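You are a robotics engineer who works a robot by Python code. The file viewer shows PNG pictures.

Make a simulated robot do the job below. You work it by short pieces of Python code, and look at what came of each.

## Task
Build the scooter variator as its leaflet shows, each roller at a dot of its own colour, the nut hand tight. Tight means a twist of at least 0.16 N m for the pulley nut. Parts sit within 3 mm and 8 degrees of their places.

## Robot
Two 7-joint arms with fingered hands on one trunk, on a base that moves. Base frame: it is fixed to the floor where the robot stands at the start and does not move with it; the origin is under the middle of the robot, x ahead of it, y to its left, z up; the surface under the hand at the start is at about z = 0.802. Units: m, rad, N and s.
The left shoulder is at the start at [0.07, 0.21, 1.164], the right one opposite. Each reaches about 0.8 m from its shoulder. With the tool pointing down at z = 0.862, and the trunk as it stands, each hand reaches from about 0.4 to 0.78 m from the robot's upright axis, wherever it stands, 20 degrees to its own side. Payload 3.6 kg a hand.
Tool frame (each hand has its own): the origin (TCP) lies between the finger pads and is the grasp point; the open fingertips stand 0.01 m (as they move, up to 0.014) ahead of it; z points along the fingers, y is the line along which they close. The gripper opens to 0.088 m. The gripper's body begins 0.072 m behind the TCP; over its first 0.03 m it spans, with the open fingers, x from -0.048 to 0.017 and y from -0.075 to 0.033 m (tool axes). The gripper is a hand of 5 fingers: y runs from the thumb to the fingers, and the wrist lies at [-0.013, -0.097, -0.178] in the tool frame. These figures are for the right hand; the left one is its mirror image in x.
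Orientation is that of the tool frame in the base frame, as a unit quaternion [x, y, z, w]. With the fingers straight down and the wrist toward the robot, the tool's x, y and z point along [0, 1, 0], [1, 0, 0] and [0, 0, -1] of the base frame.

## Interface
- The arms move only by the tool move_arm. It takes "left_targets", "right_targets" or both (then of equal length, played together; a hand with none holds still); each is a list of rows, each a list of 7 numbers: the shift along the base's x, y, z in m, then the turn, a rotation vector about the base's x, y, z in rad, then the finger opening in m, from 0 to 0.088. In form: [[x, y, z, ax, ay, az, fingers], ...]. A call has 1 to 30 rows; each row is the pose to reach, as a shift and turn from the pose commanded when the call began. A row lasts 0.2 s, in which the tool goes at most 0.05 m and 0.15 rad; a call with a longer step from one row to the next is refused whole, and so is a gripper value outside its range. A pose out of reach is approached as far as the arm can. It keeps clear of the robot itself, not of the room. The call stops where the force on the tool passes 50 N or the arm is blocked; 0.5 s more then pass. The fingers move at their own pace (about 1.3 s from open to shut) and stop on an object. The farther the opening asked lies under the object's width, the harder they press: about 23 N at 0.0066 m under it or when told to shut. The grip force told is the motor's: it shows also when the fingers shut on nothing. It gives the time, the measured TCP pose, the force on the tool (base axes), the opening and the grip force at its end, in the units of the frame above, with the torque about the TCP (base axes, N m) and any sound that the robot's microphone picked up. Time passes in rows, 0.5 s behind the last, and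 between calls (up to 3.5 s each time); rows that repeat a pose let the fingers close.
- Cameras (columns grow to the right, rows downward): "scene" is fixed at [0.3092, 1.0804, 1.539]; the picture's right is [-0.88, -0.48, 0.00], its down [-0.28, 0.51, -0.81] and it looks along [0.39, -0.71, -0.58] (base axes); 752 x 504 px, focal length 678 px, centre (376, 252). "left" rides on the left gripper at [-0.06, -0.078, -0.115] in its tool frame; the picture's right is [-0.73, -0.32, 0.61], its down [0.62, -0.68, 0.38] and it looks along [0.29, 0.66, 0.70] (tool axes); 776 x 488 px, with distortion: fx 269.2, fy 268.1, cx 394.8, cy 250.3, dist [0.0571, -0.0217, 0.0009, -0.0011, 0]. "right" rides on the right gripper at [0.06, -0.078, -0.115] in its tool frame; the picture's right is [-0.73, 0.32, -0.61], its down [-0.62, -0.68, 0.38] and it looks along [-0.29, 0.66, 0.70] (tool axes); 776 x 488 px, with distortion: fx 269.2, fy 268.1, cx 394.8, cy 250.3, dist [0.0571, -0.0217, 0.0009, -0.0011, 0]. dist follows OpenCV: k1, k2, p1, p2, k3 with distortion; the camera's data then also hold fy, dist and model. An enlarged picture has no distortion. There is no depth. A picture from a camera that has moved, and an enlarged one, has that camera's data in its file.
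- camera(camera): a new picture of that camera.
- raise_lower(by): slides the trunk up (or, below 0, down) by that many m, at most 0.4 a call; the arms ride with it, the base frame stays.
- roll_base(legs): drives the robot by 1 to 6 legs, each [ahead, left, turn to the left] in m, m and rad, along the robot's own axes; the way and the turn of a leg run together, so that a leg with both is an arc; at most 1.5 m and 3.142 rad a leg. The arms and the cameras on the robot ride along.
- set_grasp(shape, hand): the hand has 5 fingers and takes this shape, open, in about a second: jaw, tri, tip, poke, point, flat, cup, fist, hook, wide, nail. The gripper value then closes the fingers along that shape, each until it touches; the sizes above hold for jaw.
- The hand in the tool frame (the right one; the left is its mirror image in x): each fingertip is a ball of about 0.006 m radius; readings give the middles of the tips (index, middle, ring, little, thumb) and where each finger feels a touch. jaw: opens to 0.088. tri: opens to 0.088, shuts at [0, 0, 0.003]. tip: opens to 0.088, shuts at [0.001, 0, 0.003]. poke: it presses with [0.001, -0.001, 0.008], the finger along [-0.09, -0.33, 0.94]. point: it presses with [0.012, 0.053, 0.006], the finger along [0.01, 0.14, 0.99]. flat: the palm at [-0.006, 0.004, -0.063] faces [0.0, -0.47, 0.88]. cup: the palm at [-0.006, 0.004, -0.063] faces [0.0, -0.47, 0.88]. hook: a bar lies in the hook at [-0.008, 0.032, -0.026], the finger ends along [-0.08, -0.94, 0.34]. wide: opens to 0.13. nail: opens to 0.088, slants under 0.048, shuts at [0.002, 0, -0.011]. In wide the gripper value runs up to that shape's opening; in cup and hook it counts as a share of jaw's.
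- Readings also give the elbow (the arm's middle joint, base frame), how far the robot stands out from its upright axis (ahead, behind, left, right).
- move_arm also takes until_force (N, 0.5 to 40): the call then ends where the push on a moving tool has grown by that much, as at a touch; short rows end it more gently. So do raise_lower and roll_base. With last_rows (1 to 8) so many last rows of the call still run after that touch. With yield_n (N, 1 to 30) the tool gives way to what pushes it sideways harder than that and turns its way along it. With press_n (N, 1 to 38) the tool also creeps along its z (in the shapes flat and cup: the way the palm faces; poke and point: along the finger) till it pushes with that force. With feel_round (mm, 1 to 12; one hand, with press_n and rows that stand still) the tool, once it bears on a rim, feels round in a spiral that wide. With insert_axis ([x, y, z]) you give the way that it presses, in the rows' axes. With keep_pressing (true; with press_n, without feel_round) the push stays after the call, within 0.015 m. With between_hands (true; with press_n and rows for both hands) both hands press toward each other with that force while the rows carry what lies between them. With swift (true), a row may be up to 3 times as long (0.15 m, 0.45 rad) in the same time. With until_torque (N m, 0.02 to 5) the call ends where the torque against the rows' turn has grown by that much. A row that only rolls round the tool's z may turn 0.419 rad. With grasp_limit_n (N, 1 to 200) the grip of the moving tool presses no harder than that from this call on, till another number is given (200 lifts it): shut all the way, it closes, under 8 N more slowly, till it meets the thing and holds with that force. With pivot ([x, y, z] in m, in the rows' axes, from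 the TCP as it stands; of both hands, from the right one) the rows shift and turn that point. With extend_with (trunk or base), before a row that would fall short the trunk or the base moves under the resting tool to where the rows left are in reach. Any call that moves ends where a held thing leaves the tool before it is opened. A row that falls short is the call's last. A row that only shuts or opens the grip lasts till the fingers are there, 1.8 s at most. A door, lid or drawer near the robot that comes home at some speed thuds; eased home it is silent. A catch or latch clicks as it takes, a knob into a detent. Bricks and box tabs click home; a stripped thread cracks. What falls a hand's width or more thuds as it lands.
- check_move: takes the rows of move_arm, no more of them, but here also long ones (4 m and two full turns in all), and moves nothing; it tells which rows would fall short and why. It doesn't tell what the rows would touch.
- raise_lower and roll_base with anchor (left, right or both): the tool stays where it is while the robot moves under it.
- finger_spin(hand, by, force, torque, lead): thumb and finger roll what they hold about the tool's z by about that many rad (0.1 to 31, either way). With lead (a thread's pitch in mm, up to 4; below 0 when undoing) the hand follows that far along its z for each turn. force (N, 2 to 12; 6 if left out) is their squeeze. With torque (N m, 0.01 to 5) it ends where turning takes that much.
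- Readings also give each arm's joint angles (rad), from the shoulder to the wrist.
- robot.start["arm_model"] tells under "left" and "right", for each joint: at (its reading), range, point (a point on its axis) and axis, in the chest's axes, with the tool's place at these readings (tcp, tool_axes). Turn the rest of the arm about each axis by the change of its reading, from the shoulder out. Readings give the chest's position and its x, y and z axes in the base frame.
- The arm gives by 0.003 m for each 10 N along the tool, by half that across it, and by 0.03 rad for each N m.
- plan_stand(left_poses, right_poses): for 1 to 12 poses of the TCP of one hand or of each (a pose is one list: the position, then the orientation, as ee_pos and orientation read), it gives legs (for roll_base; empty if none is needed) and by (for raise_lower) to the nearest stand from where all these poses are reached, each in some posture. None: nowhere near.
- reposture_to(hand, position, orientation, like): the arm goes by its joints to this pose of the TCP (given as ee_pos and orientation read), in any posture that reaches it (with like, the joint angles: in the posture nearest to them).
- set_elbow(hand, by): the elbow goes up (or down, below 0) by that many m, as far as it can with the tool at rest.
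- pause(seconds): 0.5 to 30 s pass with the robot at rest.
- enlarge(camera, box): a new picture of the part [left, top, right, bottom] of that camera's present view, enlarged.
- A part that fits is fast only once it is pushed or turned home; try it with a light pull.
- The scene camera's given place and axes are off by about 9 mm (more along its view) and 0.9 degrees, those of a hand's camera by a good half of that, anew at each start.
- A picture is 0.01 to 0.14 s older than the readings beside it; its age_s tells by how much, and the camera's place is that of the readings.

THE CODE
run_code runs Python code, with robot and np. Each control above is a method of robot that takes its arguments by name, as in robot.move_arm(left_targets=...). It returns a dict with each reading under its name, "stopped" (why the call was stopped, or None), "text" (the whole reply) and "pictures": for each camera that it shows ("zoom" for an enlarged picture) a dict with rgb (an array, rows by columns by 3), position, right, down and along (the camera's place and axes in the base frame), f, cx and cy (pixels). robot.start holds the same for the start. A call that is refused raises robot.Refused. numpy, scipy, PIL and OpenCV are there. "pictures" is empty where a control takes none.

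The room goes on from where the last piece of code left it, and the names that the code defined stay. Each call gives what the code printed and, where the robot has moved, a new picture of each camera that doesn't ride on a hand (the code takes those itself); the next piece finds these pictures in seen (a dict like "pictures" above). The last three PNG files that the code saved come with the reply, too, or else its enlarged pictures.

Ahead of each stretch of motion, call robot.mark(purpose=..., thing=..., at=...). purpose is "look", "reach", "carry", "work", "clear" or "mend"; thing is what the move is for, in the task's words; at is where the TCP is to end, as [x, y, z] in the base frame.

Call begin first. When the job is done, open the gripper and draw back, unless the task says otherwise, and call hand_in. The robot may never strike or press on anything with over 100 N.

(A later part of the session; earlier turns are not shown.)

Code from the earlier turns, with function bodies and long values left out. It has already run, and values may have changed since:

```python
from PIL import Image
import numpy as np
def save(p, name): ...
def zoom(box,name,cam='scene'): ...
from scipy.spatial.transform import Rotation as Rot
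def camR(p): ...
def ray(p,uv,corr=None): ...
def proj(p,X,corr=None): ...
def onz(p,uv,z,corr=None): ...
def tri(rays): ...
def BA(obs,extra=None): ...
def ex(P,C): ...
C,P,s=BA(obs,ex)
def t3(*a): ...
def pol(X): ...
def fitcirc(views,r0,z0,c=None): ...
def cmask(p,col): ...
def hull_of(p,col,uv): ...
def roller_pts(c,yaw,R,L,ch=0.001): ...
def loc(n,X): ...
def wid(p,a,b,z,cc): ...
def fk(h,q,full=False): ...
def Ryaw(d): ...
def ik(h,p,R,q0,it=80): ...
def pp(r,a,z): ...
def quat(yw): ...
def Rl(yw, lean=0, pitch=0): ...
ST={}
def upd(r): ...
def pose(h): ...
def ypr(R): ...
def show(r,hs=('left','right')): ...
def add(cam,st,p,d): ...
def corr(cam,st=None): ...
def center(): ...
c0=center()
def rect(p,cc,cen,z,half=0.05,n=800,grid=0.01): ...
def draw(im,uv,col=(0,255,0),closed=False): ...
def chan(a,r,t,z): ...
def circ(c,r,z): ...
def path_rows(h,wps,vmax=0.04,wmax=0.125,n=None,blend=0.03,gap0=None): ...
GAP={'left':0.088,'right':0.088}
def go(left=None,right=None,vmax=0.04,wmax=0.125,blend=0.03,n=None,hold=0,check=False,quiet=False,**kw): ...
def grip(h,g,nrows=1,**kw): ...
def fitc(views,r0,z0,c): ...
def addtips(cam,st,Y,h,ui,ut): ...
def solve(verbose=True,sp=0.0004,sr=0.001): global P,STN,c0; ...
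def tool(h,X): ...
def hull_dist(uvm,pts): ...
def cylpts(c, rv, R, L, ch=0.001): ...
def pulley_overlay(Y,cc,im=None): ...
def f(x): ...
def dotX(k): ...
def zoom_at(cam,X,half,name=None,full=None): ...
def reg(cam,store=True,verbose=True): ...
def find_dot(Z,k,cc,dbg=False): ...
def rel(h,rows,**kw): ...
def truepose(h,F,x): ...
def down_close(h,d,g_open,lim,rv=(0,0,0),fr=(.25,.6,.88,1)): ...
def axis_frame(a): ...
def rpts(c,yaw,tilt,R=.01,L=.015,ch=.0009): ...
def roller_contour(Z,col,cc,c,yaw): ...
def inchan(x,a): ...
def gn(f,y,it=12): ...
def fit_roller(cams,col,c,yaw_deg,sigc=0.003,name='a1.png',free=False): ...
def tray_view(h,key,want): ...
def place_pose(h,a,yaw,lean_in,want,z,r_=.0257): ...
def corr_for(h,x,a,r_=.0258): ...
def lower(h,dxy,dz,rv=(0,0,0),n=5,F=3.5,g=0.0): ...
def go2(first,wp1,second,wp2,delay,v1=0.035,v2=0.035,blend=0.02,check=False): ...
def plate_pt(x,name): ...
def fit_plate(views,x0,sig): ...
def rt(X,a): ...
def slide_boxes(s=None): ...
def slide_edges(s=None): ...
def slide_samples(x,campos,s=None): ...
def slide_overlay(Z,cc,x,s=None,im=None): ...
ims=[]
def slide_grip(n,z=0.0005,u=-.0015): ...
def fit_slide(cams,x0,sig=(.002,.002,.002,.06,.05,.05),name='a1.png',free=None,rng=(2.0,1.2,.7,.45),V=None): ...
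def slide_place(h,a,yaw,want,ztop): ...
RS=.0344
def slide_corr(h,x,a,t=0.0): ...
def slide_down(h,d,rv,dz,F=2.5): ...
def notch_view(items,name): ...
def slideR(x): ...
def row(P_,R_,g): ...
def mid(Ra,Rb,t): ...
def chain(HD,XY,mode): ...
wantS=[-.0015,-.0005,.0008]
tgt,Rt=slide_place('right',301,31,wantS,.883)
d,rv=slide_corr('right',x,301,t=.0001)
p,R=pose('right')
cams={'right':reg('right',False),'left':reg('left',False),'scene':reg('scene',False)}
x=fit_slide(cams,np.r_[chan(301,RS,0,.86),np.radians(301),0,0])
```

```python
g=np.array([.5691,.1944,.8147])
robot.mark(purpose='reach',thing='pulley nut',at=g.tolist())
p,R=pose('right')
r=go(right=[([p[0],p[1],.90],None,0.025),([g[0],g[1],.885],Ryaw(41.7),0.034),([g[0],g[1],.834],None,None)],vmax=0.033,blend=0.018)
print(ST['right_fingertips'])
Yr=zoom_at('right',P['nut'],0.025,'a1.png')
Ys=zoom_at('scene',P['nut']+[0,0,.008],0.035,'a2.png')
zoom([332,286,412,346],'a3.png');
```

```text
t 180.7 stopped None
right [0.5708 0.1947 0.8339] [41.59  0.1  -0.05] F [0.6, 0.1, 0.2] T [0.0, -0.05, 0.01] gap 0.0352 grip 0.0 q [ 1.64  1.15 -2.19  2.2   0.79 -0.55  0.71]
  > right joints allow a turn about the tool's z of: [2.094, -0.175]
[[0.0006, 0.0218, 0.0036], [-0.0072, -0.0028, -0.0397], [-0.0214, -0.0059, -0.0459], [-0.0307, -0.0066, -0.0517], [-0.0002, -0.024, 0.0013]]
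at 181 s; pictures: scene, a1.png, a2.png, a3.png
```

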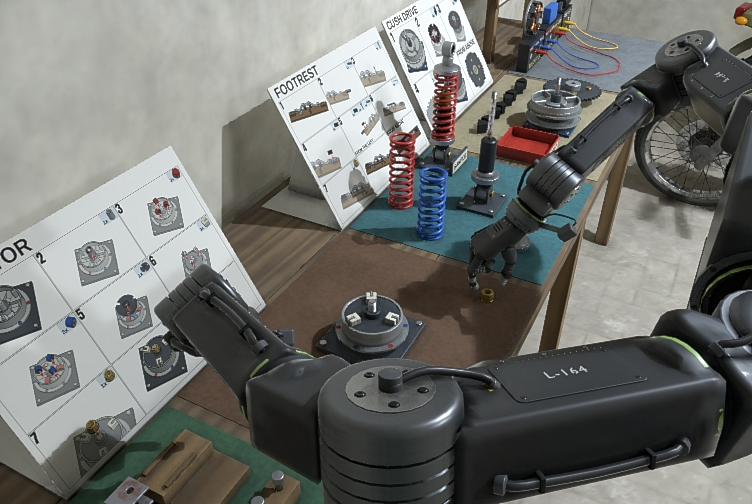

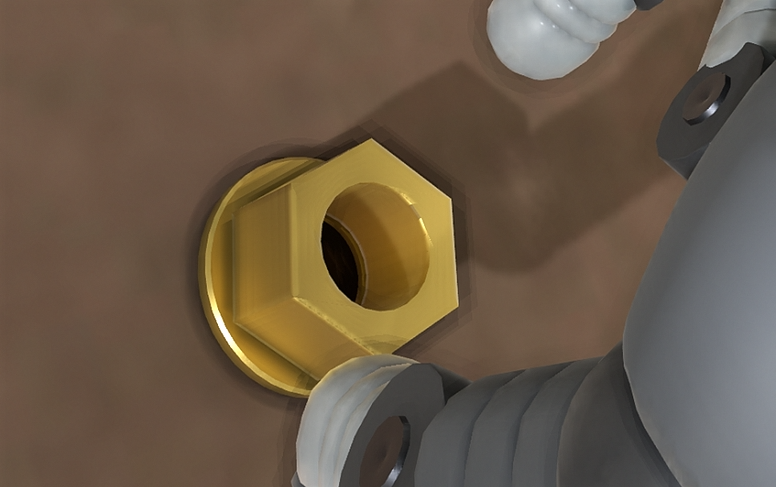

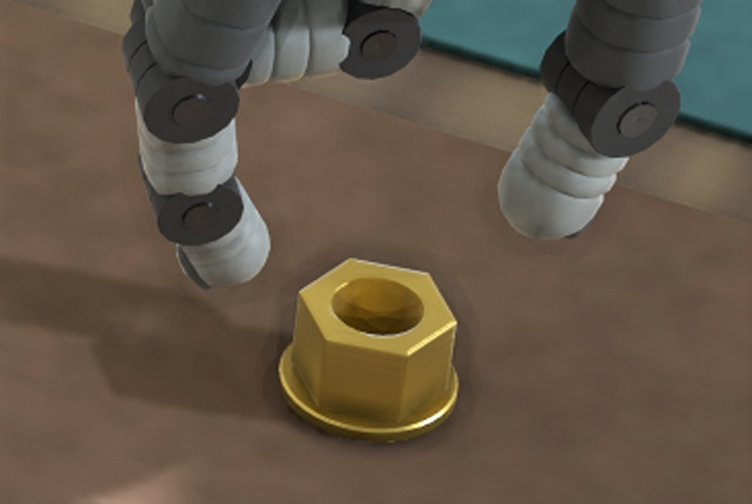

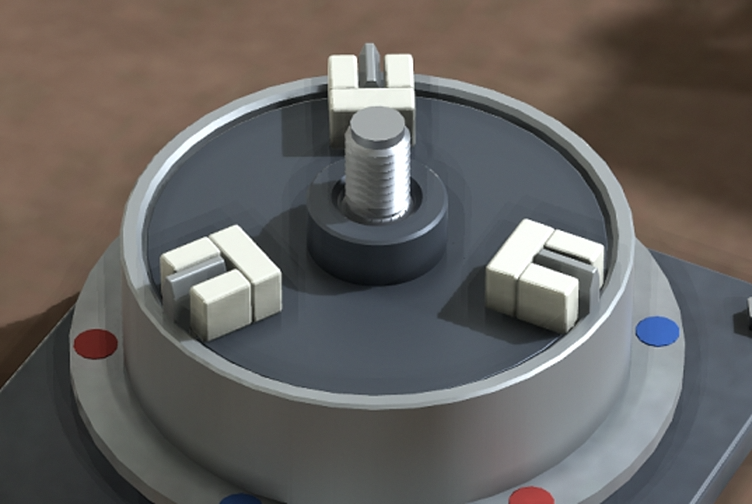

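```python
def nut_pt(x,k,dz=0,r_=.01097):
    Rm=Rot.from_rotvec([x[4],x[5],0]).as_matrix()
    if k=='c': return x[:3]
    a=x[3]+k*np.pi/3; return x[:3]+Rm@[r_*np.cos(a),r_*np.sin(a),dz]
def fit_nut(views,x0,sig):
    x0=np.array(x0,float); sig=np.array(sig,float); V=[]
    for Z,cc,pts in views:
        M=proj(Z,np.array([nut_pt(x0,k) for k in range(6)]),cc); pts=np.array(pts,float)
        V.append((Z,cc,pts,[int(np.argmin(np.linalg.norm(M-u,axis=1))) for u in pts]))
    def f(y):
        x=x0+y*sig; return np.concatenate([y]+[(proj(Z,np.array([nut_pt(x,k) for k in ks]),cc)-pts).ravel()/1.5 for Z,cc,pts,ks in V])
    y=gn(f,np.zeros(6),20); x=x0+y*sig; print('res',np.round(f(y)[6:]*1.5,1),[v[3] for v in V]); print('nut',x[:3],np.round(np.degrees(x[3:]),1)); return x
x=fit_nut([(Yr,corr('r'),[(372,138),(452,199),(459,305),(295,296),(294,182)])],[*P['nut'],np.radians(11.7),0,0],[.002,.002,.0007,.03,.002,.002])
print('in tool',tool('right',x[:3])*1000,'known',tool('right',P['nut'])*1000)
p,R=pose('right')
for t_,u in ((ST['right_fingertips'][0],(231,250)),(ST['right_fingertips'][4],(549,195))): print(proj(Ys,p+R@np.array(t_),corr('s')),u)
```

```text
res [ 0.8 -0.4  0.2 -0.4  0.3  0.6  0.3  0.2 -1.3 -0.1] [[1, 0, 5, 3, 2]]
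nut [0.568  0.1951 0.8163] [11.4  0.   0. ]
in tool [ 2.1965 -1.889  17.6277] known [ 0.9086 -1.5692 17.1561]
[[223.9096 248.078 ]] (231, 250)
[[538.7673 187.3551]] (549, 195)
at 181 s; pictures: none, as the robot has not moved
```

```python
p,R=pose('right'); d=R@np.array([.0017,-.0014,.0191]); print(d)
r=down_close('right',d,0.034,6)
assert 0.011<ST['right_finger_gap']<0.021
robot.mark(purpose='carry',thing='pulley nut',at=[c0[0],c0[1],.887])
p,R=pose('right')
r=go(right=[([p[0],p[1],.905],None,None),([c0[0],c0[1],.908],None,None),([c0[0],c0[1],.896],None,None)],vmax=0.03,blend=0.02); print(ST['right_fingertips'])
cams={'right':reg('right'),'left':reg('left',False),'scene':reg('scene',False)}
Xn=np.r_[c0,.889]
Yr=zoom_at('right',Xn,0.022,'a1.png');Yl=zoom_at('left',Xn,0.022,'a2.png');Ys=zoom_at('scene',Xn,0.022,'a3.png')
```

```text
[-0.0021  0.0003 -0.0191]
t 183.4 stopped None
right [0.5684 0.1963 0.8142] [41.59  0.1  -0.05] F [-0.4, 0.1, 0.6] T [0.0, -0.02, 0.01] gap 0.0163 grip 6.0 q [ 1.56  1.13 -2.17  2.17  0.7  -0.53  0.77]
  > left_mean force: [-0.21, -0.11, 0.08]
  > right_mean force: [0.08, 0.13, 0.1]
  > right_touch: [[0.0012, 0.0079, 0.0027], -, -, -, [0.0006, -0.0117, 0.0022]]
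  > right joints allow a turn about the tool's z of: [2.094, -0.175]
  tips [[0.0008, 0.0121, 0.0033], [-0.007, -0.0029, -0.0415], [-0.0213, -0.0057, -0.0494], [-0.0298, -0.0068, -0.0538], [-0.0005, -0.0148, 0.0016]]
t 186.6 stopped None
right [0.6916 0.3743 0.8965] [41.59  0.    0.  ] F [-0.5, -0.1, -0.6] T [0.01, 0.0, -0.01] gap 0.0122 grip 5.5 q [ 1.66  0.5  -1.92  1.74  1.14 -0.72  0.76]
  > right_touch: [[0.0, 0.0082, 0.0035], -, -, -, [-0.0002, -0.0106, 0.0033]]
  > right joints allow a turn about the tool's z of: [2.094, -1.571]
[[0.0002, 0.0122, 0.0039], [-0.0067, -0.0018, -0.0488], [-0.0202, -0.0053, -0.0551], [-0.0311, -0.0035, -0.0591], [0.0002, -0.0153, 0.0036]]
right r109 ['dR1', 'dB2'] [-0.1  0.3 -0.1 -0.3  0.1  0.2] res mm 0.05
left l110 ['dR0', 'dB1', 'dR1'] [ 1.1 -0.4 -0.8  0.8  0.6  0.7] res mm 0.07
scene s ['dR0', 'dB1', 'dR1', 'dB2'] [ 0.  -0.1 -0.7  0.1 -0.   0.3] res mm 0.15
at 187 s; pictures: scene, a1.png, a2.png, a3.png
```

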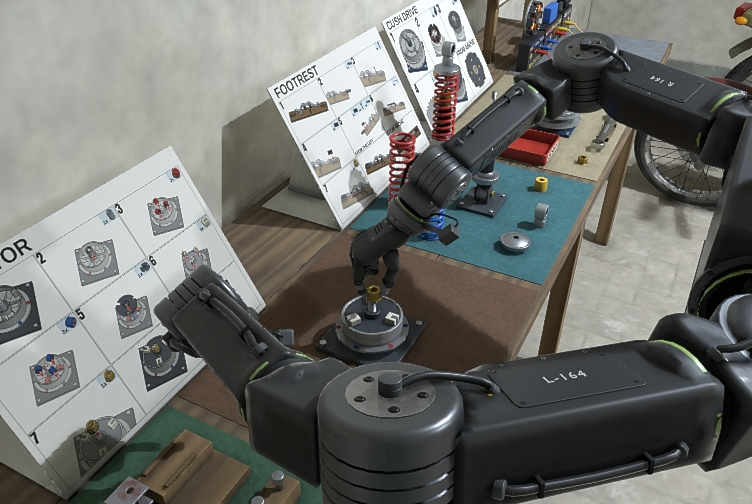

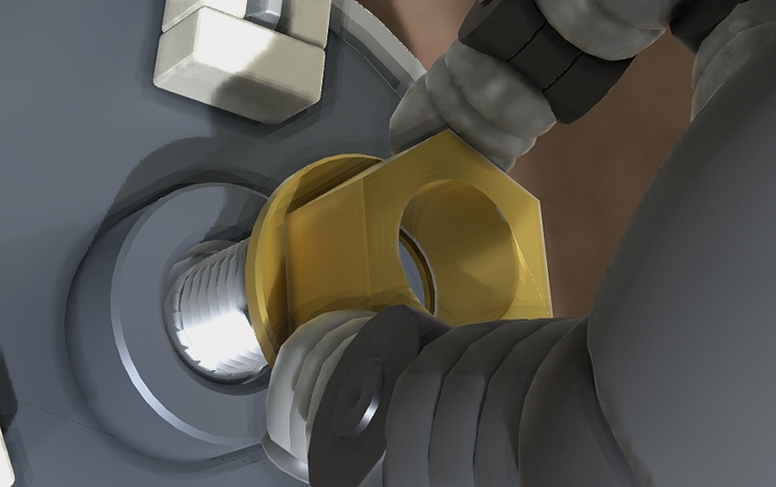

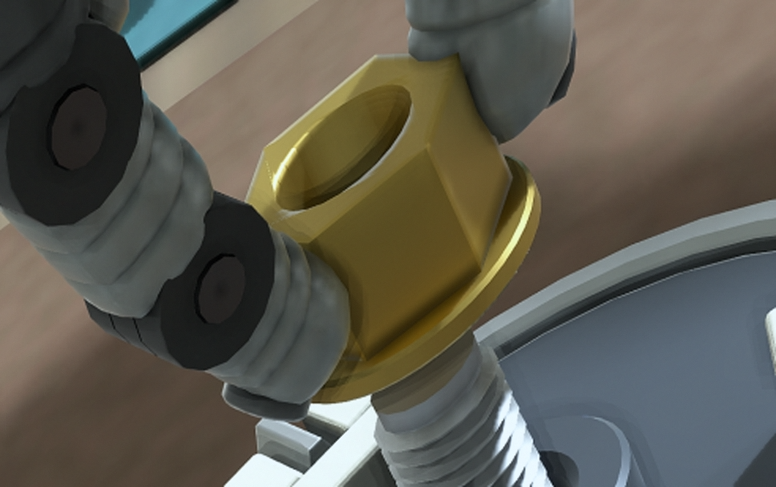

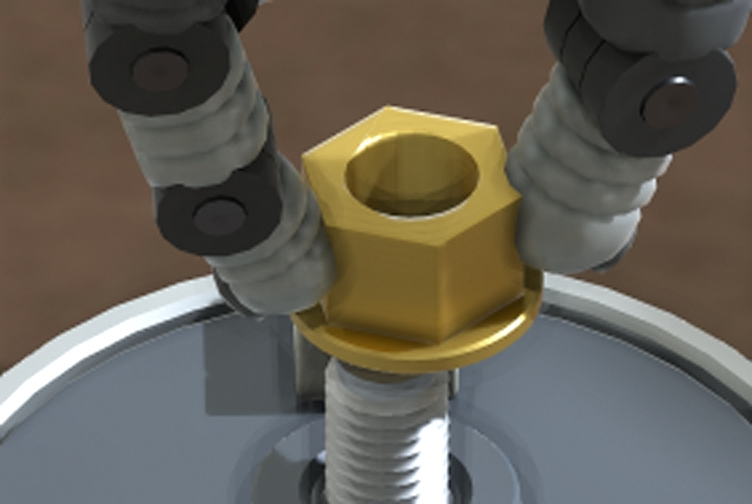

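```python
def fit_nut2(views,x0,sig):
    x0=np.r_[x0,-.0125]; sig=np.r_[sig,.001]; V=[]
    for Z,cc,tp,lo in views:
        for pts,f_ in((tp,0),(lo,1)):
            if not pts: continue
            M=proj(Z,np.array([nut_pt(x0,k,f_*x0[6]) for k in range(6)]),cc); pts=np.array(pts,float)
            V.append((Z,cc,pts,[int(np.argmin(np.linalg.norm(M-u,axis=1))) for u in pts],f_))
    def f(y):
        x=x0+y*sig; return np.concatenate([y]+[(proj(Z,np.array([nut_pt(x,k,f_*x[6]) for k in ks]),cc)-pts).ravel()/2 for Z,cc,pts,ks,f_ in V])
    y=gn(f,np.zeros(7),20); x=x0+y*sig; print('res',np.round(f(y)[7:]*2,0),[v[3] for v in V]); print('nut',x[:3],np.round(np.degrees(x[3:6]),1),x[6]); return x
p,R=pose('right')
x=fit_nut2([(Yr,cams['right'][1],[(449,127),(540,200),(362,178),(370,293)],[]),
 (Yl,cams['left'][1],[(375,55),(265,146),(428,146),(308,243)],[(480,268),(366,358),(513,178)]),
 (Ys,cams['scene'][1],[(387,105),(498,126),(302,156),(440,245),(326,222),(519,195)],[(440,340),(329,317),(524,290)])],[*(p+R@[0,-.0015,-.002]),np.radians(11.5),0,0],[.002,.002,.002,.05,.1,.1])
print('in tool',tool('right',x[:3])*1000,'top-c0',(x[:2]-c0)*1000,'bottom-c0',(nut_pt(x,0,-.0145,0)[:2]-c0)*1000)
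for Y_,k in((Yr,'right'),(Yl,'left'),(Ys,'scene')):
    im=Y_['rgb'].copy(); cc=cams[k][1]
    for z_ in(.872,.866): draw(im,proj(Y_,circ(c0,.006,z_),cc),closed=True)
    draw(im,proj(Y_,np.array([nut_pt(x,k_) for k_ in range(6)]),cc),(255,0,255),True)
    draw(im,proj(Y_,np.array([nut_pt(x,k_/10,-.0135,.0125) for k_ in range(60)]),cc),(255,0,255),True)
    ims=[im[:480,150:620]] if k=='right' else ims+[im[:480,150:620]]
Image.fromarray(np.hstack(ims)).save('a1.png')
```

```text
res [-1. -2. -2. -1.  0. -5. -0. 14.  2. -2.  0.  0. -2.  1.  0. -0.  0. -0. -0. -0.  0. -5. -0. -0. -1. -1. -1. -3. -5. -0. -2.  2.  3.  0. -3.  2. -3.
  3. -1.  2.] [[1, 0, 2, 3], [4, 5, 2, 1], [2, 1, 3], [5, 4, 0, 2, 1, 3], [2, 1, 3]]
nut [0.6917 0.373  0.898 ] [10.8 -0.3  1.1] -0.01166086734654819
in tool [-1.0169 -0.74   -1.5006] top-c0 [-0.9875 -2.6377] bottom-c0 [-1.2676 -2.7074]
at 187 s; pictures: a1.png
```

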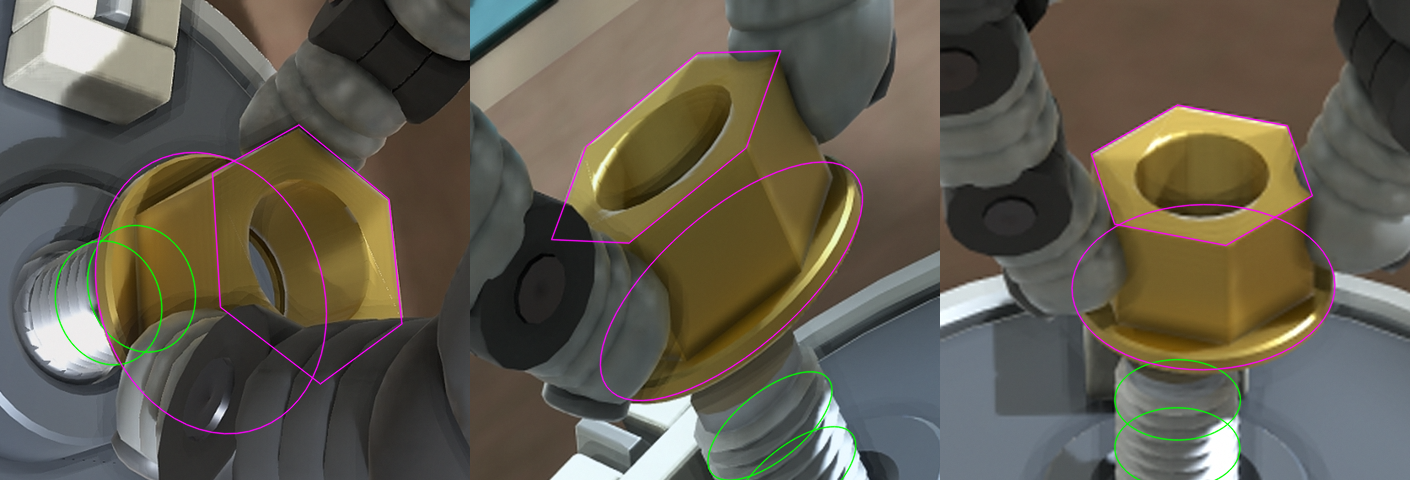

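```python
d=np.array([.00105,.00265]); rv=np.radians([.3,-1.0,0])
rows=[[*(d*.6),0,*(rv*.6),0],[*d,-.001,*rv,0]]+[[*d,-z,*rv,0] for z in (.003,.005,.0065,.008,.0095,.011,.0125,.014)]
r=rel('right',rows,until_force=3); print(ST['right_fingertips'])
cams={'right':reg('right'),'left':reg('left',False),'scene':reg('scene',False)}
Xn=np.r_[c0,.881]
Yr=zoom_at('right',Xn,0.022,'a1.png');Yl=zoom_at('left',Xn,0.022,'a2.png');Ys=zoom_at('scene',Xn,0.022,'a3.png')
```

```text
t 188.8 stopped stopped in row 9 (right hand): the force on the tool changed by as much as was asked; the commanded pose now lies on the row's line, as far along as the tool got
right [0.6923 0.3791 0.8883] [41.59  1.18  0.1 ] F [-1.1, -1.1, 0.1] T [-0.01, 0.03, 0.0] gap 0.0118 grip 5.4 q [ 1.63  0.48 -1.92  1.73  1.08 -0.71  0.8 ]
  > right_touch: [[0.0004, 0.0079, 0.0037], -, -, -, [0.0003, -0.0112, 0.0025]]
  > right joints allow a turn about the tool's z of: [2.094, -1.571]
  > stopped in row 9 (right hand): the force on the tool changed by as much as was asked; the commanded pose now lies on the row's line, as far along as the tool got
[[0.0002, 0.0122, 0.0039], [-0.0067, -0.0018, -0.0488], [-0.0202, -0.0053, -0.0551], [-0.0311, -0.0035, -0.0591], [0.0002, -0.0153, 0.0036]]
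right r112 ['dR1', 'dB2'] [ 0.9 -0.  -0.6 -0.2  0.3  0.1] res mm 0.07
left l113 ['dR0', 'dB1', 'dR1'] [ 1.2 -0.3 -0.8  0.7  0.6  0.7] res mm 0.06
scene s ['dR0', 'dB1', 'dR1', 'dB2'] [ 0.  -0.1 -0.7  0.1 -0.   0.3] res mm 0.15
at 189 s; pictures: scene, a1.png, a2.png, a3.png
```

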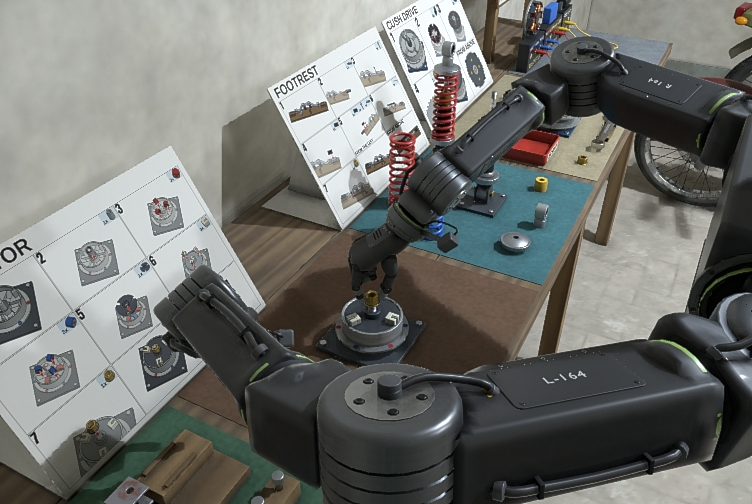

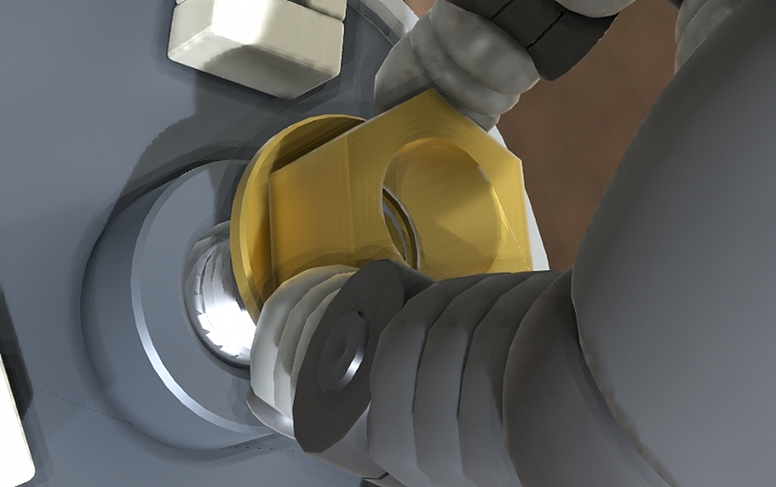

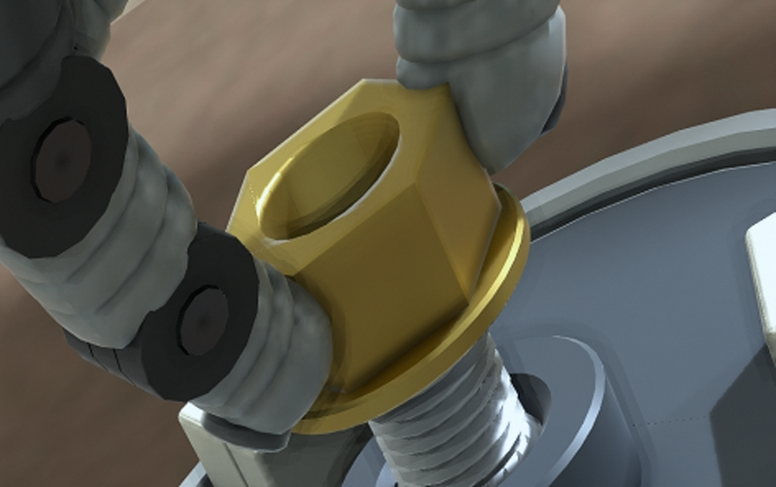

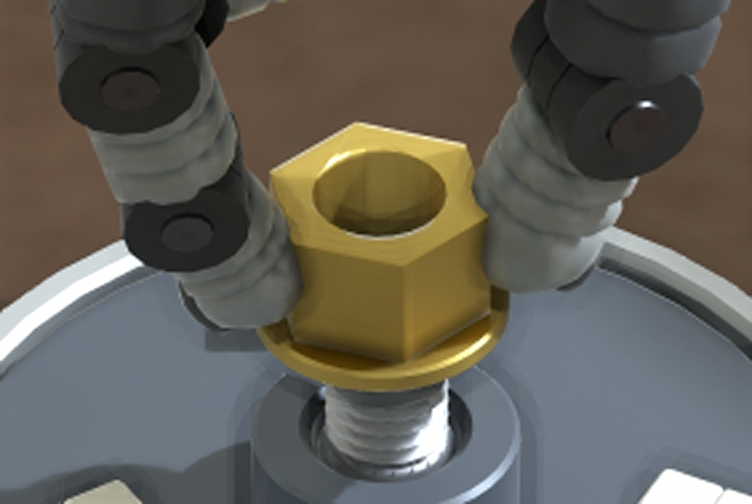

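```python
p,R=pose('right')
x=fit_nut2([(Yr,cams['right'][1],[(431,88),(521,160),(345,134)],[]),
 (Yl,cams['left'][1],[(362,79),(248,171),(416,181),(292,277)],[(468,304),(350,392),(501,208)]),
 (Ys,cams['scene'][1],[(356,122),(467,144),(271,173),(403,265),(488,214)],[(404,360),(292,336),(489,310)])],[*(p+R@[-.001,-.001,-.0015]),np.radians(11),0,0],[.002,.002,.002,.05,.1,.1])
print('in tool',tool('right',x[:3])*1000,'top-c0',(x[:2]-c0)*1000,'bottom-c0',(nut_pt(x,0,-.014,0)[:2]-c0)*1000)
Fr,kr=cams['right']; print('true tcp',truepose('right',Fr,kr-corr('r'))[0])
```

```text
res [ 2. -1.  1.  0.  2.  1.  2.  1.  0.  0. -0.  2.  2. -1.  0. -0. -0. -1.  1. -2. -1. -1. -2. -0. -2. -3.  0.  1.  2.  2. -1.  1.  1.  2.  0.  1.] [[1, 0, 2], [4, 5, 2, 1], [2, 1, 3], [5, 4, 0, 2, 3], [2, 1, 3]]
nut [0.6932 0.3765 0.8899] [10.9 -0.6  0. ] -0.011699594116769439
in tool [-2.553  -1.004  -1.5373] top-c0 [0.5029 0.8355] bottom-c0 [0.4947 0.6809]
true tcp [0.6926 0.3786 0.8893]
at 189 s; pictures: none, as the robot has not moved
```

```python
robot.mark(purpose='work',thing='pulley nut',at=[c0[0],c0[1],.873])
r=rel('right',[[-.0003,-.0007,-.0003,0,0,0,0],[-.0004,-.0012,-.0006,0,0,0,0],[-.0004,-.0012,-.0006,0,0,0,0]],press_n=3)
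r=upd(robot.finger_spin(hand='right',by=2.5,lead=1.75,force=6,torque=0.1)); show(r,['right']); print(ST['right_fingertips'])
cams={'right':reg('right'),'left':reg('left',False),'scene':reg('scene',False)}
Yr=zoom_at('right',Xn,0.022,'a1.png');Yl=zoom_at('left',Xn,0.022,'a2.png');Ys=zoom_at('scene',Xn,0.022,'a3.png')
```

```text
t 190.0 stopped None
right [0.6929 0.3777 0.8843] [41.7   1.18  0.1 ] F [-0.4, -0.1, -0.5] T [0.01, -0.03, -0.03] gap 0.0117 grip 6.0 q [ 1.62  0.48 -1.93  1.73  1.07 -0.7   0.8 ]
  > right_touch: [[0.0001, 0.0075, 0.0034], -, -, -, [0.0002, -0.0111, 0.0025]]
  > right joints allow a turn about the tool's z of: [2.094, -0.175]
t 200.8 stopped None
right [0.6928 0.3776 0.8842] [41.7   1.18  0.1 ] F [0.3, 0.4, 0.1] T [0.02, -0.01, 0.01] gap 0.0176 grip 0.0 q [ 1.62  0.48 -1.93  1.73  1.06 -0.7   0.8 ]
  > fingers rolled: 2.478
  > strokes: 5
[[0.0051, 0.0167, 0.0045], [-0.006, -0.0026, -0.0429], [-0.0209, -0.0063, -0.0487], [-0.0314, -0.0048, -0.0543], [-0.006, -0.0184, 0.0024]]
right r115 ['dR1', 'dB2'] [ 1.   0.1 -0.7 -0.3  0.4  0.2] res mm 0.08
left l116 ['dR0', 'dB1', 'dR1'] [ 1.1 -0.3 -0.9  0.7  0.6  0.7] res mm 0.08
scene s ['dR0', 'dB1', 'dR1', 'dB2'] [ 0.  -0.1 -0.7  0.1 -0.   0.3] res mm 0.15
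at 201 s; pictures: scene, a1.png, a2.png, a3.png
```

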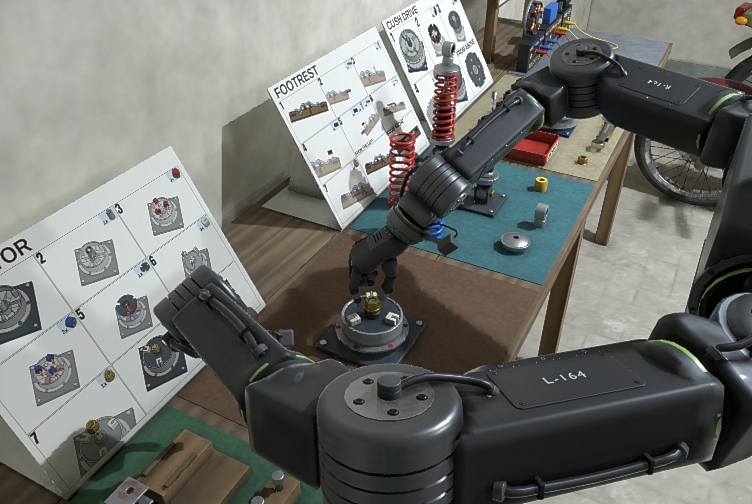

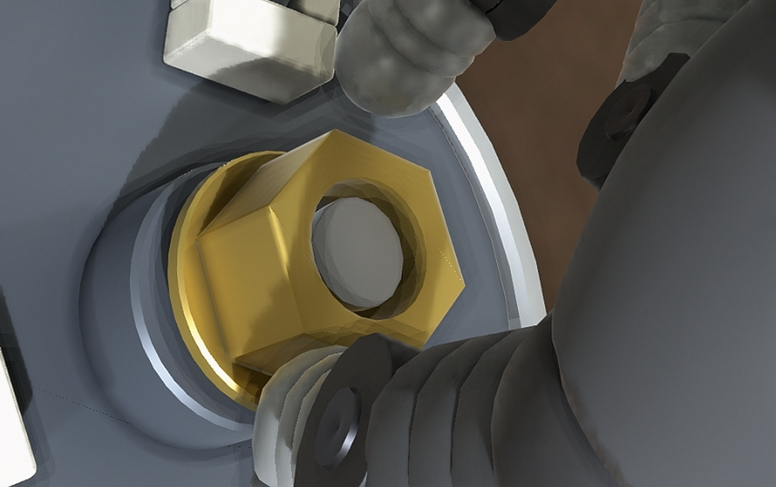

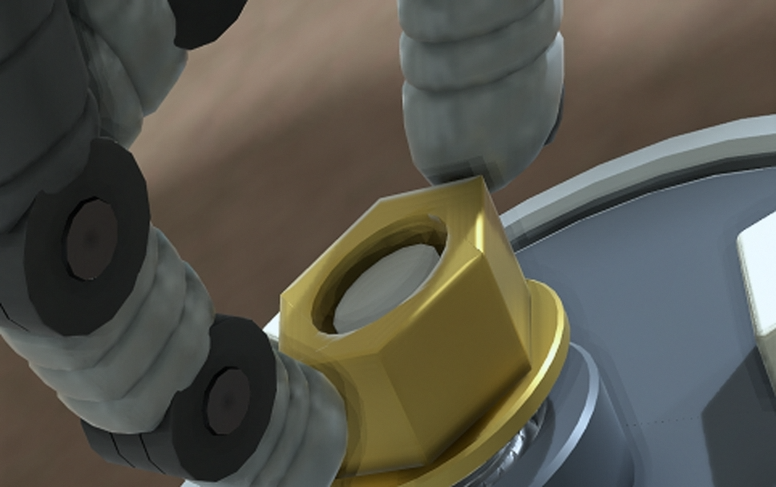

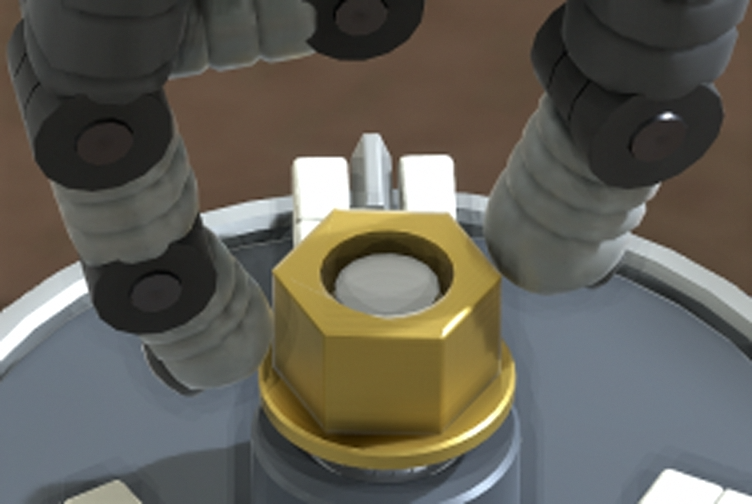

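```python
x=fit_nut2([(Yr,cams['right'][1],[(335,128),(429,170),(465,285),(270,207)],[]),
 (Yl,cams['left'][1],[(381,198),(483,176),(478,250),(381,352),(281,296)],[(531,372),(425,465)]),
 (Ys,cams['scene'][1],[(334,210),(443,211),(501,272),(442,336),(325,336),(272,272)],[(442,432),(325,431)])],[*c0,.880,np.radians(29),0,0],[.002,.002,.003,.15,.1,.1])
Fr,kr=cams['right']; pt,Rt=truepose('right',Fr,kr-corr('r')); print('true tcp',pt,'nut in tool',(x[:3]-pt)@Rt*1000,'top-c0',(x[:2]-c0)*1000)
print('boss top est',.8503+.0103,'gap',x[2]-.0144-.8606)
```

```text
res [ 1.  0.  1. -0.  1.  0. -0. -1. -2.  2. -1. -0.  5.  2. -3.  1. -1.  1.  1. -3.  5. -1. -2. -2.  3. -0.  1.  3. -0.  1.  0. -2. -1. -3. -2.  2.  0.
  0.] [[1, 0, 5, 2], [4, 3, 2, 1, 5], [2, 1], [5, 4, 3, 2, 1, 0], [2, 1]]
nut [0.6927 0.3758 0.8799] [27.2  0.2  0. ] -0.011907145677794974
true tcp [0.6931 0.3769 0.8853] nut in tool [-0.5448 -1.0506  5.4079] top-c0 [0.0367 0.1489]
boss top est 0.8605999999999999 gap 0.004878661743161983
at 201 s; pictures: none, as the robot has not moved
```

```python
r=rel('right',[[-.0002,-.0004,-.001,0,0,0,.026],[-.0004,-.0008,-.004,0,0,0,.026],[-.0004,-.0008,-.007,0,0,0,.026]]); print(ST['right_fingertips'])
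r=upd(robot.finger_spin(hand='right',by=12,lead=1.75,force=6,torque=0.22)); show(r,['right']); print(ST['right_fingertips'])
cams={'right':reg('right'),'left':reg('left',False),'scene':reg('scene',False)}
Xn=np.r_[c0,.872]
Yr=zoom_at('right',Xn,0.022,'a1.png');Yl=zoom_at('left',Xn,0.022,'a2.png');Ys=zoom_at('scene',Xn,0.022,'a3.png')
```

```text
t 202.0 stopped None
right [0.6929 0.3766 0.8763] [41.7   1.18  0.1 ] F [0.8, 0.2, -0.2] T [0.0, -0.03, 0.02] gap 0.0266 grip 0.1 q [ 1.6   0.48 -1.93  1.72  1.04 -0.7   0.81]
  > right joints allow a turn about the tool's z of: [2.094, -0.175]
[[-0.0006, 0.019, 0.0025], [-0.0077, -0.0027, -0.0404], [-0.0206, -0.0061, -0.0475], [-0.0297, -0.007, -0.0516], [-0.0001, -0.0194, 0.0018]]
t 240.7 stopped None
right [0.6924 0.3773 0.8738] [41.7   1.18  0.1 ] F [-0.3, 0.2, -0.4] T [-0.02, 0.05, -0.03] gap 0.0215 grip 0.1 q [ 1.59  0.48 -1.93  1.72  1.03 -0.69  0.81]
  > left_mean force: [-0.05, 0.06, -0.02]
  > right_mean force: [-0.17, -0.14, -0.02]
  > fingers rolled: 12.043
  > strokes: 18
[[0.0073, 0.0161, 0.0026], [-0.0077, -0.0027, -0.0404], [-0.0206, -0.0061, -0.0475], [-0.0309, -0.0073, -0.0531], [-0.0081, -0.0183, 0.0029]]
right r118 ['dR1', 'dB2'] [ 0.7  0.9 -0.1 -0.3  0.3 -0. ] res mm 0.03
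left l119 ['dR0', 'dB1', 'dR1'] [ 1.  -0.4 -0.8  0.7  0.6  0.7] res mm 0.06
scene s ['dR0', 'dB1', 'dR1', 'dB2'] [ 0.  -0.1 -0.7  0.1 -0.   0.3] res mm 0.15
at 241 s; pictures: scene, a1.png, a2.png, a3.png
```

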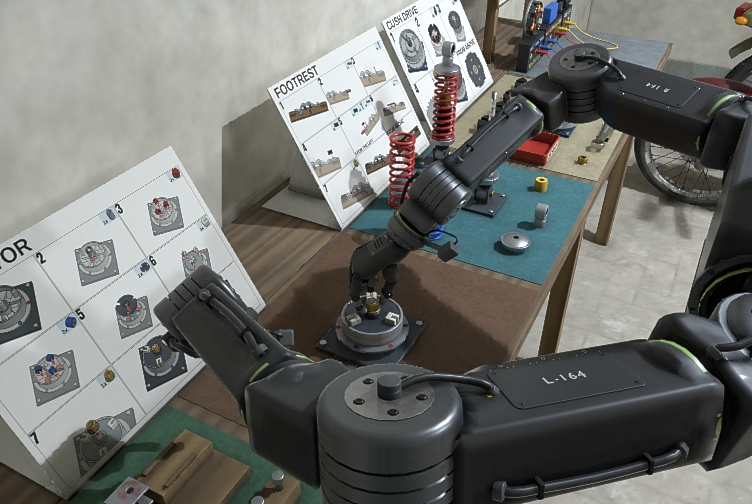

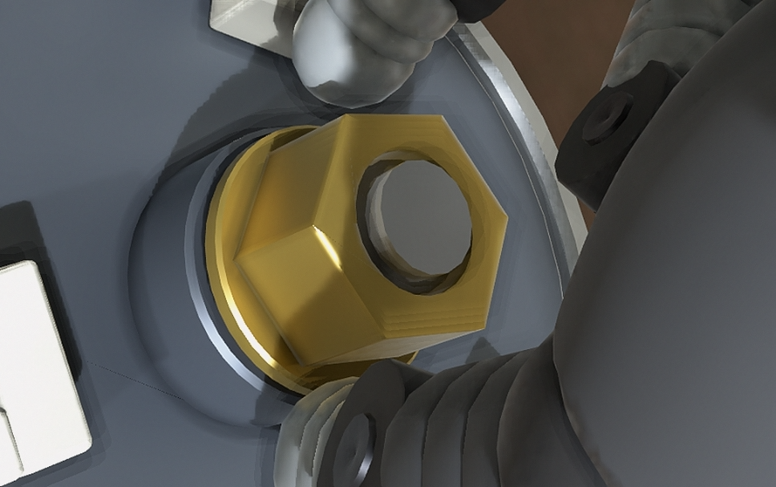

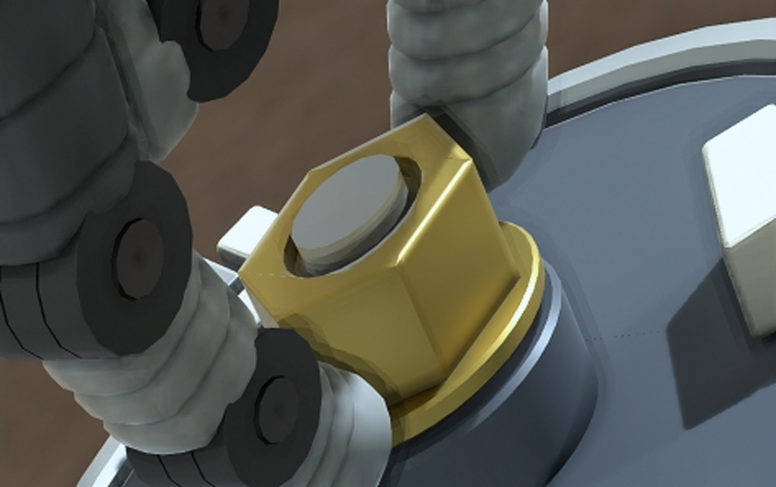

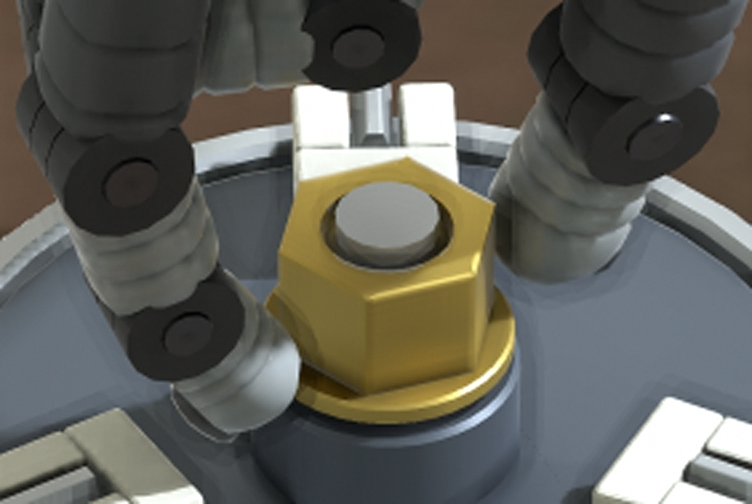

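```python
x=fit_nut2([(Yr,cams['right'][1],[(345,113),(443,115),(508,217),(484,329),(385,338),(314,227)],[]),
 (Yl,cams['left'][1],[(426,113),(472,159),(398,264),(313,169),(238,273)],[(519,281),(443,385)]),
 (Ys,cams['scene'][1],[(408,157),(495,204),(473,275),(366,298),(279,252),(300,181)],[(366,392),(472,372)])],[*c0,.877,np.radians(43),0,0],[.002,.002,.003,.15,.1,.1])
r=upd(robot.finger_spin(hand='right',by=12,lead=1.75,force=6,torque=0.24)); show(r,['right']); print(ST['right_fingertips'])
cams={'right':reg('right'),'left':reg('left',False),'scene':reg('scene',False)}
Yr=zoom_at('right',Xn,0.022,'a1.png');Yl=zoom_at('left',Xn,0.022,'a2.png');Ys=zoom_at('scene',Xn,0.022,'a3.png')
```

```text
res [ 1.  1. -1.  0. -0.  1. -1. -0. -1.  1. -2. -1.  1.  1.  1.  1. -2.  2. -3.  2. -1. -1.  2. -2.  3. -4. -1. -2. -0. -1.  1.  0. -1.  1. -1. -2. -1.
 -3. -2.  4. -0.  0.] [[1, 0, 5, 4, 3, 2], [3, 2, 1, 4, 5], [2, 1], [4, 3, 2, 1, 0, 5], [1, 2]]
nut [0.6927 0.3758 0.8766] [48.4  0.4 -0.5] -0.012008819192887868
t 321.3 stopped it turns too hard, or the strokes slip, at about 0.13 N m
right [0.6796 0.3815 0.8714] [61.77  1.11  0.19] F [0.0, 0.3, -0.4] T [-0.01, -0.02, 0.01] gap 0.0373 grip 0.2 q [ 1.65  0.47 -2.03  1.65  1.48 -0.49  0.17]
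  > fingers rolled: 11.816
  > strokes: 20
  > stopped: it turns too hard, or the strokes slip, at about 0.13 N m
[[0.0005, 0.0246, 0.0041], [-0.008, -0.0023, -0.0391], [-0.0207, -0.0058, -0.0468], [-0.0298, -0.007, -0.0524], [-0.0002, -0.0249, 0.0013]]
right r121 ['dR1', 'dB2', 'dR2'] [ 1.4  0.8  0.1 -0.5  0.6  0.7] res mm 0.1
left l122 ['dR0', 'dB1', 'dR1'] [ 1.  -0.3 -0.9  0.7  0.6  0.7] res mm 0.08
scene s ['dR0', 'dB1', 'dR1', 'dB2'] [ 0.  -0.1 -0.7  0.1  0.   0.3] res mm 0.15
at 321 s; pictures: scene, a1.png, a2.png, a3.png
```

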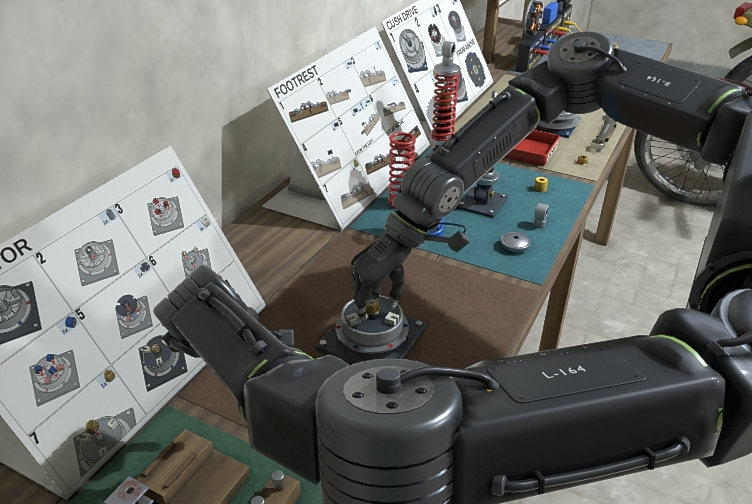

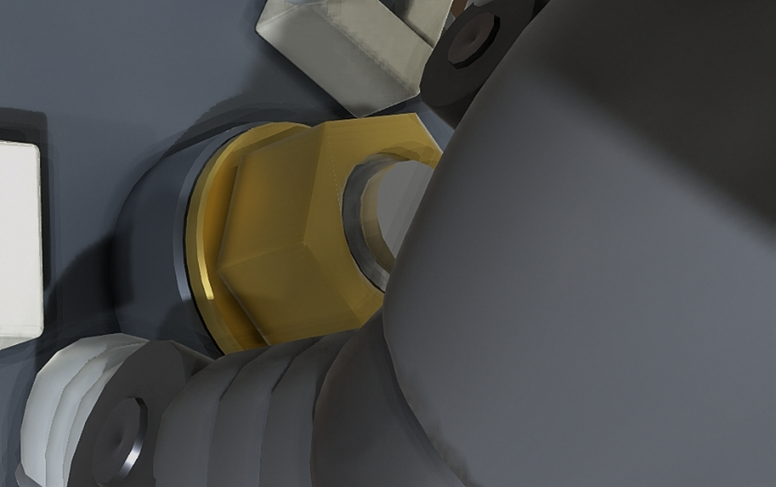

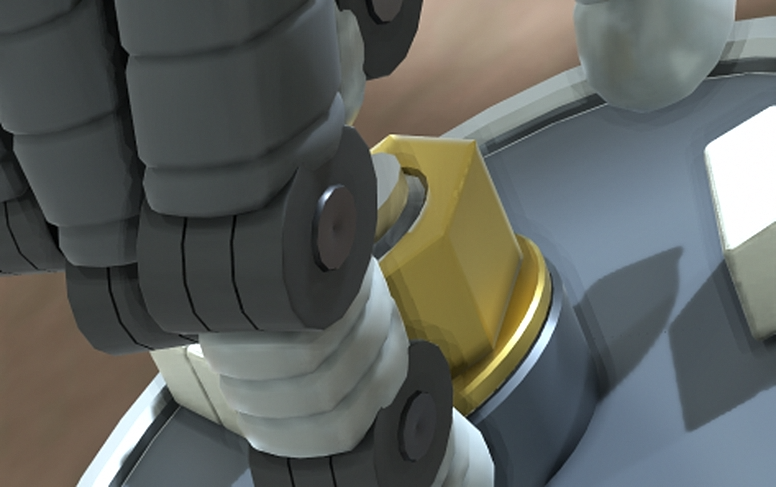

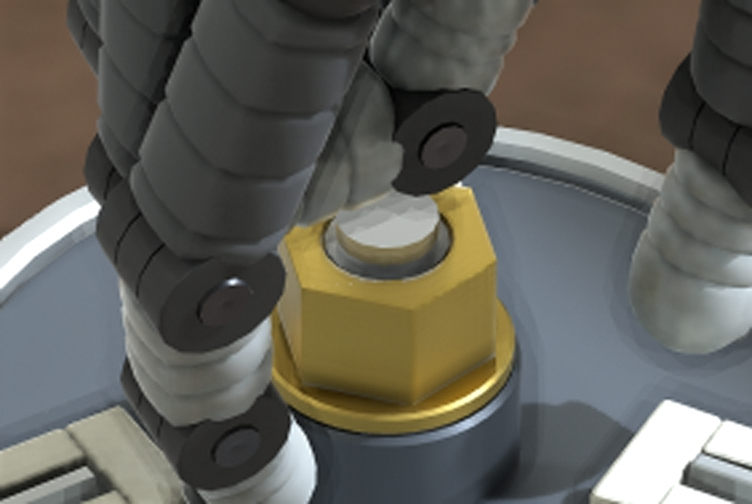

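```python
print(r['text'][-900:])
xn=fit_nut2([(Yr,cams['right'][1],[(415,113),(326,121),(305,244),(381,326)],[(241,159),(218,272)]),
 (Yl,cams['left'][1],[(388,134),(474,139),(454,222)],[(523,253),(495,350)]),
 (Ys,cams['scene'][1],[(469,189),(497,262),(413,309),(303,286),(282,229)],[(414,402),(496,357),(303,385)])],[*c0,.875,np.radians(15),0,0],[.001,.001,.003,.15,.01,.01])
for a in (61,181,301):
    xs=fit_slide({k:cams[k] for k in(('right','scene') if a!=301 else ('left','scene'))},np.r_[chan(a,RS,0,.86),np.radians(a),0,0],sig=(.001,.001,.001,.03,.03,.03),name=None); print(rt(xs[:3],a))
Fr,kr=cams['right']; pt,Rt=truepose('right',Fr,kr-corr('r')); print('true tcp',pt,'nut in tool',(xn[:3]-pt)@Rt*1000)
zoom([325,255,425,355],'a1.png'); zoom_at('left',np.r_[c0,.865],0.055,'a2.png');
```

```text
, -0.803, -0.805]
left_elbow: [0.4322, 0.8158, 1.1758]
right_ee_pos: [0.6796, 0.3815, 0.8714]
right_orientation: [0.244, 0.97, 0.004, 0.009]
right_force: [0.0, 0.3, -0.4]
right_ft_torque: [-0.01, -0.02, 0.01]
right_finger_gap: 0.0373
right_finger_force: 0.2
right_shape: tip
right_fingertips: [[0.0005, 0.0246, 0.0041], [-0.008, -0.0023, -0.0391], [-0.0207, -0.0058, -0.0468], [-0.0298, -0.007, -0.0524], [-0.0002, -0.0249, 0.0013]]
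right_joint angles: [1.649, 0.466, -2.028, 1.651, 1.477, -0.49, 0.171]
right_elbow: [0.5041, 0.0595, 1.1674]
trunk travel left (down, up): [-0.694, 0.246]
robot x, y, heading: [0.1459, 0.3823, 0.001]
stands out: [0.64, 0.267, 0.507, 0.398]
chest position: [0.1537, 0.3837, 1.1584]
chest axes: [[1.0, -0.0017, -0.0034], [0.0017, 1.0, -0.0008], [0.0034, 0.0008, 1.0]]
fingers rolled: 11.816
strokes: 20
stopped: it turns too hard, or the strokes slip, at about 0.13 N m
res [ -2.  -7.  -2.  -2.  -1.  -5.   2.  19.  -2.  -5.  -1.  -3.   1.   1.   3.  -2.  -5.  10.   2.   1.   3.  -3.  -1.  -2.   0.  -4.   2.   1.   1.
   3.  -6. -12.   0.   4.   0.  -3.   1.   0.] [[1, 2, 3, 4], [2, 3], [4, 3, 2], [3, 2], [4, 3, 2, 1, 0], [2, 3, 1]]
nut [0.6925 0.3763 0.8757] [13.4 -0.2 -0.2] -0.011921127009334906
slide [0.7089 0.4053 0.8603] [60.   0.3 -0.3] {}
[ 33.8   0.2 860.3]
slide [0.6581 0.3756 0.8602] [181.7   0.2  -0.5] {}
[ 34.6  -0.5 860.2]
slide [0.7099 0.3479 0.8612] [301.1  -0.7   0.9] {}
[ 32.6   0.4 861.2]
true tcp [0.681  0.3806 0.8719] nut in tool [-12.2761   1.6556  -3.5158]
at 321 s; pictures: a1.png, a2.png
```

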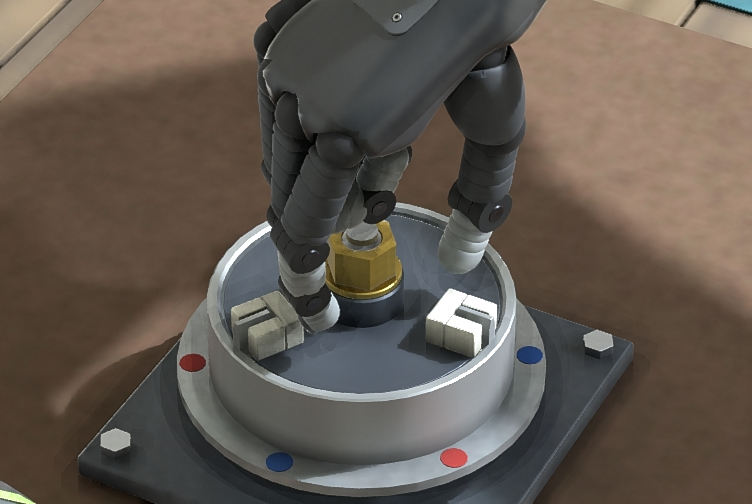

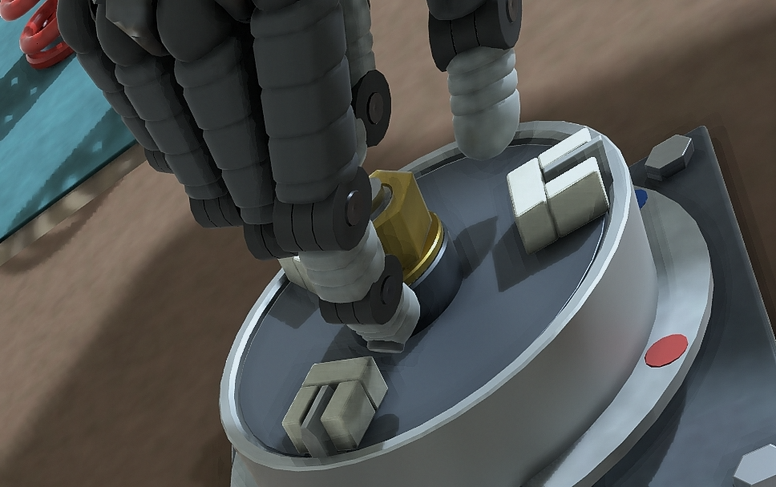

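```python
robot.mark(purpose='reach',thing='pulley nut',at=[c0[0],c0[1],.874])
p,R=pose('right'); off=pt-p
r=go(right=[(p+[0,0,.01],None,0.04),(np.r_[c0,.895]-off,Ryaw(43.5),0.04)],vmax=0.012,wmax=.1,blend=0.005)
r=upd(robot.set_grasp(shape='tri',hand='right')); GAP['right']=0.088; show(r,['right']); print(ST['right_fingertips'])
zoom([315,235,435,355],'a1.png');
```

```text
t 322.8 stopped None
right [0.6907 0.3779 0.8929] [43.59  0.09  0.21] F [0.9, -0.1, 0.1] T [0.01, 0.0, 0.0] gap 0.0398 grip 0.0 q [ 1.71  0.46 -2.02  1.72  1.17 -0.62  0.76]
  > right joints allow a turn about the tool's z of: [2.094, -0.175]
t 323.7 stopped None
right [0.6911 0.3774 0.8932] [43.59  0.15  0.06] F [-0.3, -0.4, 0.7] T [0.0, -0.02, 0.0] gap 0.0807 grip 0.0 q [ 1.71  0.46 -2.02  1.72  1.17 -0.62  0.76]
[[0.0068, 0.0507, 0.0018], [-0.0077, 0.0439, 0.0043], [-0.0207, -0.0058, -0.0468], [-0.0298, -0.007, -0.0524], [-0.0002, -0.05, 0.001]]
at 324 s; pictures: scene, a1.png
```

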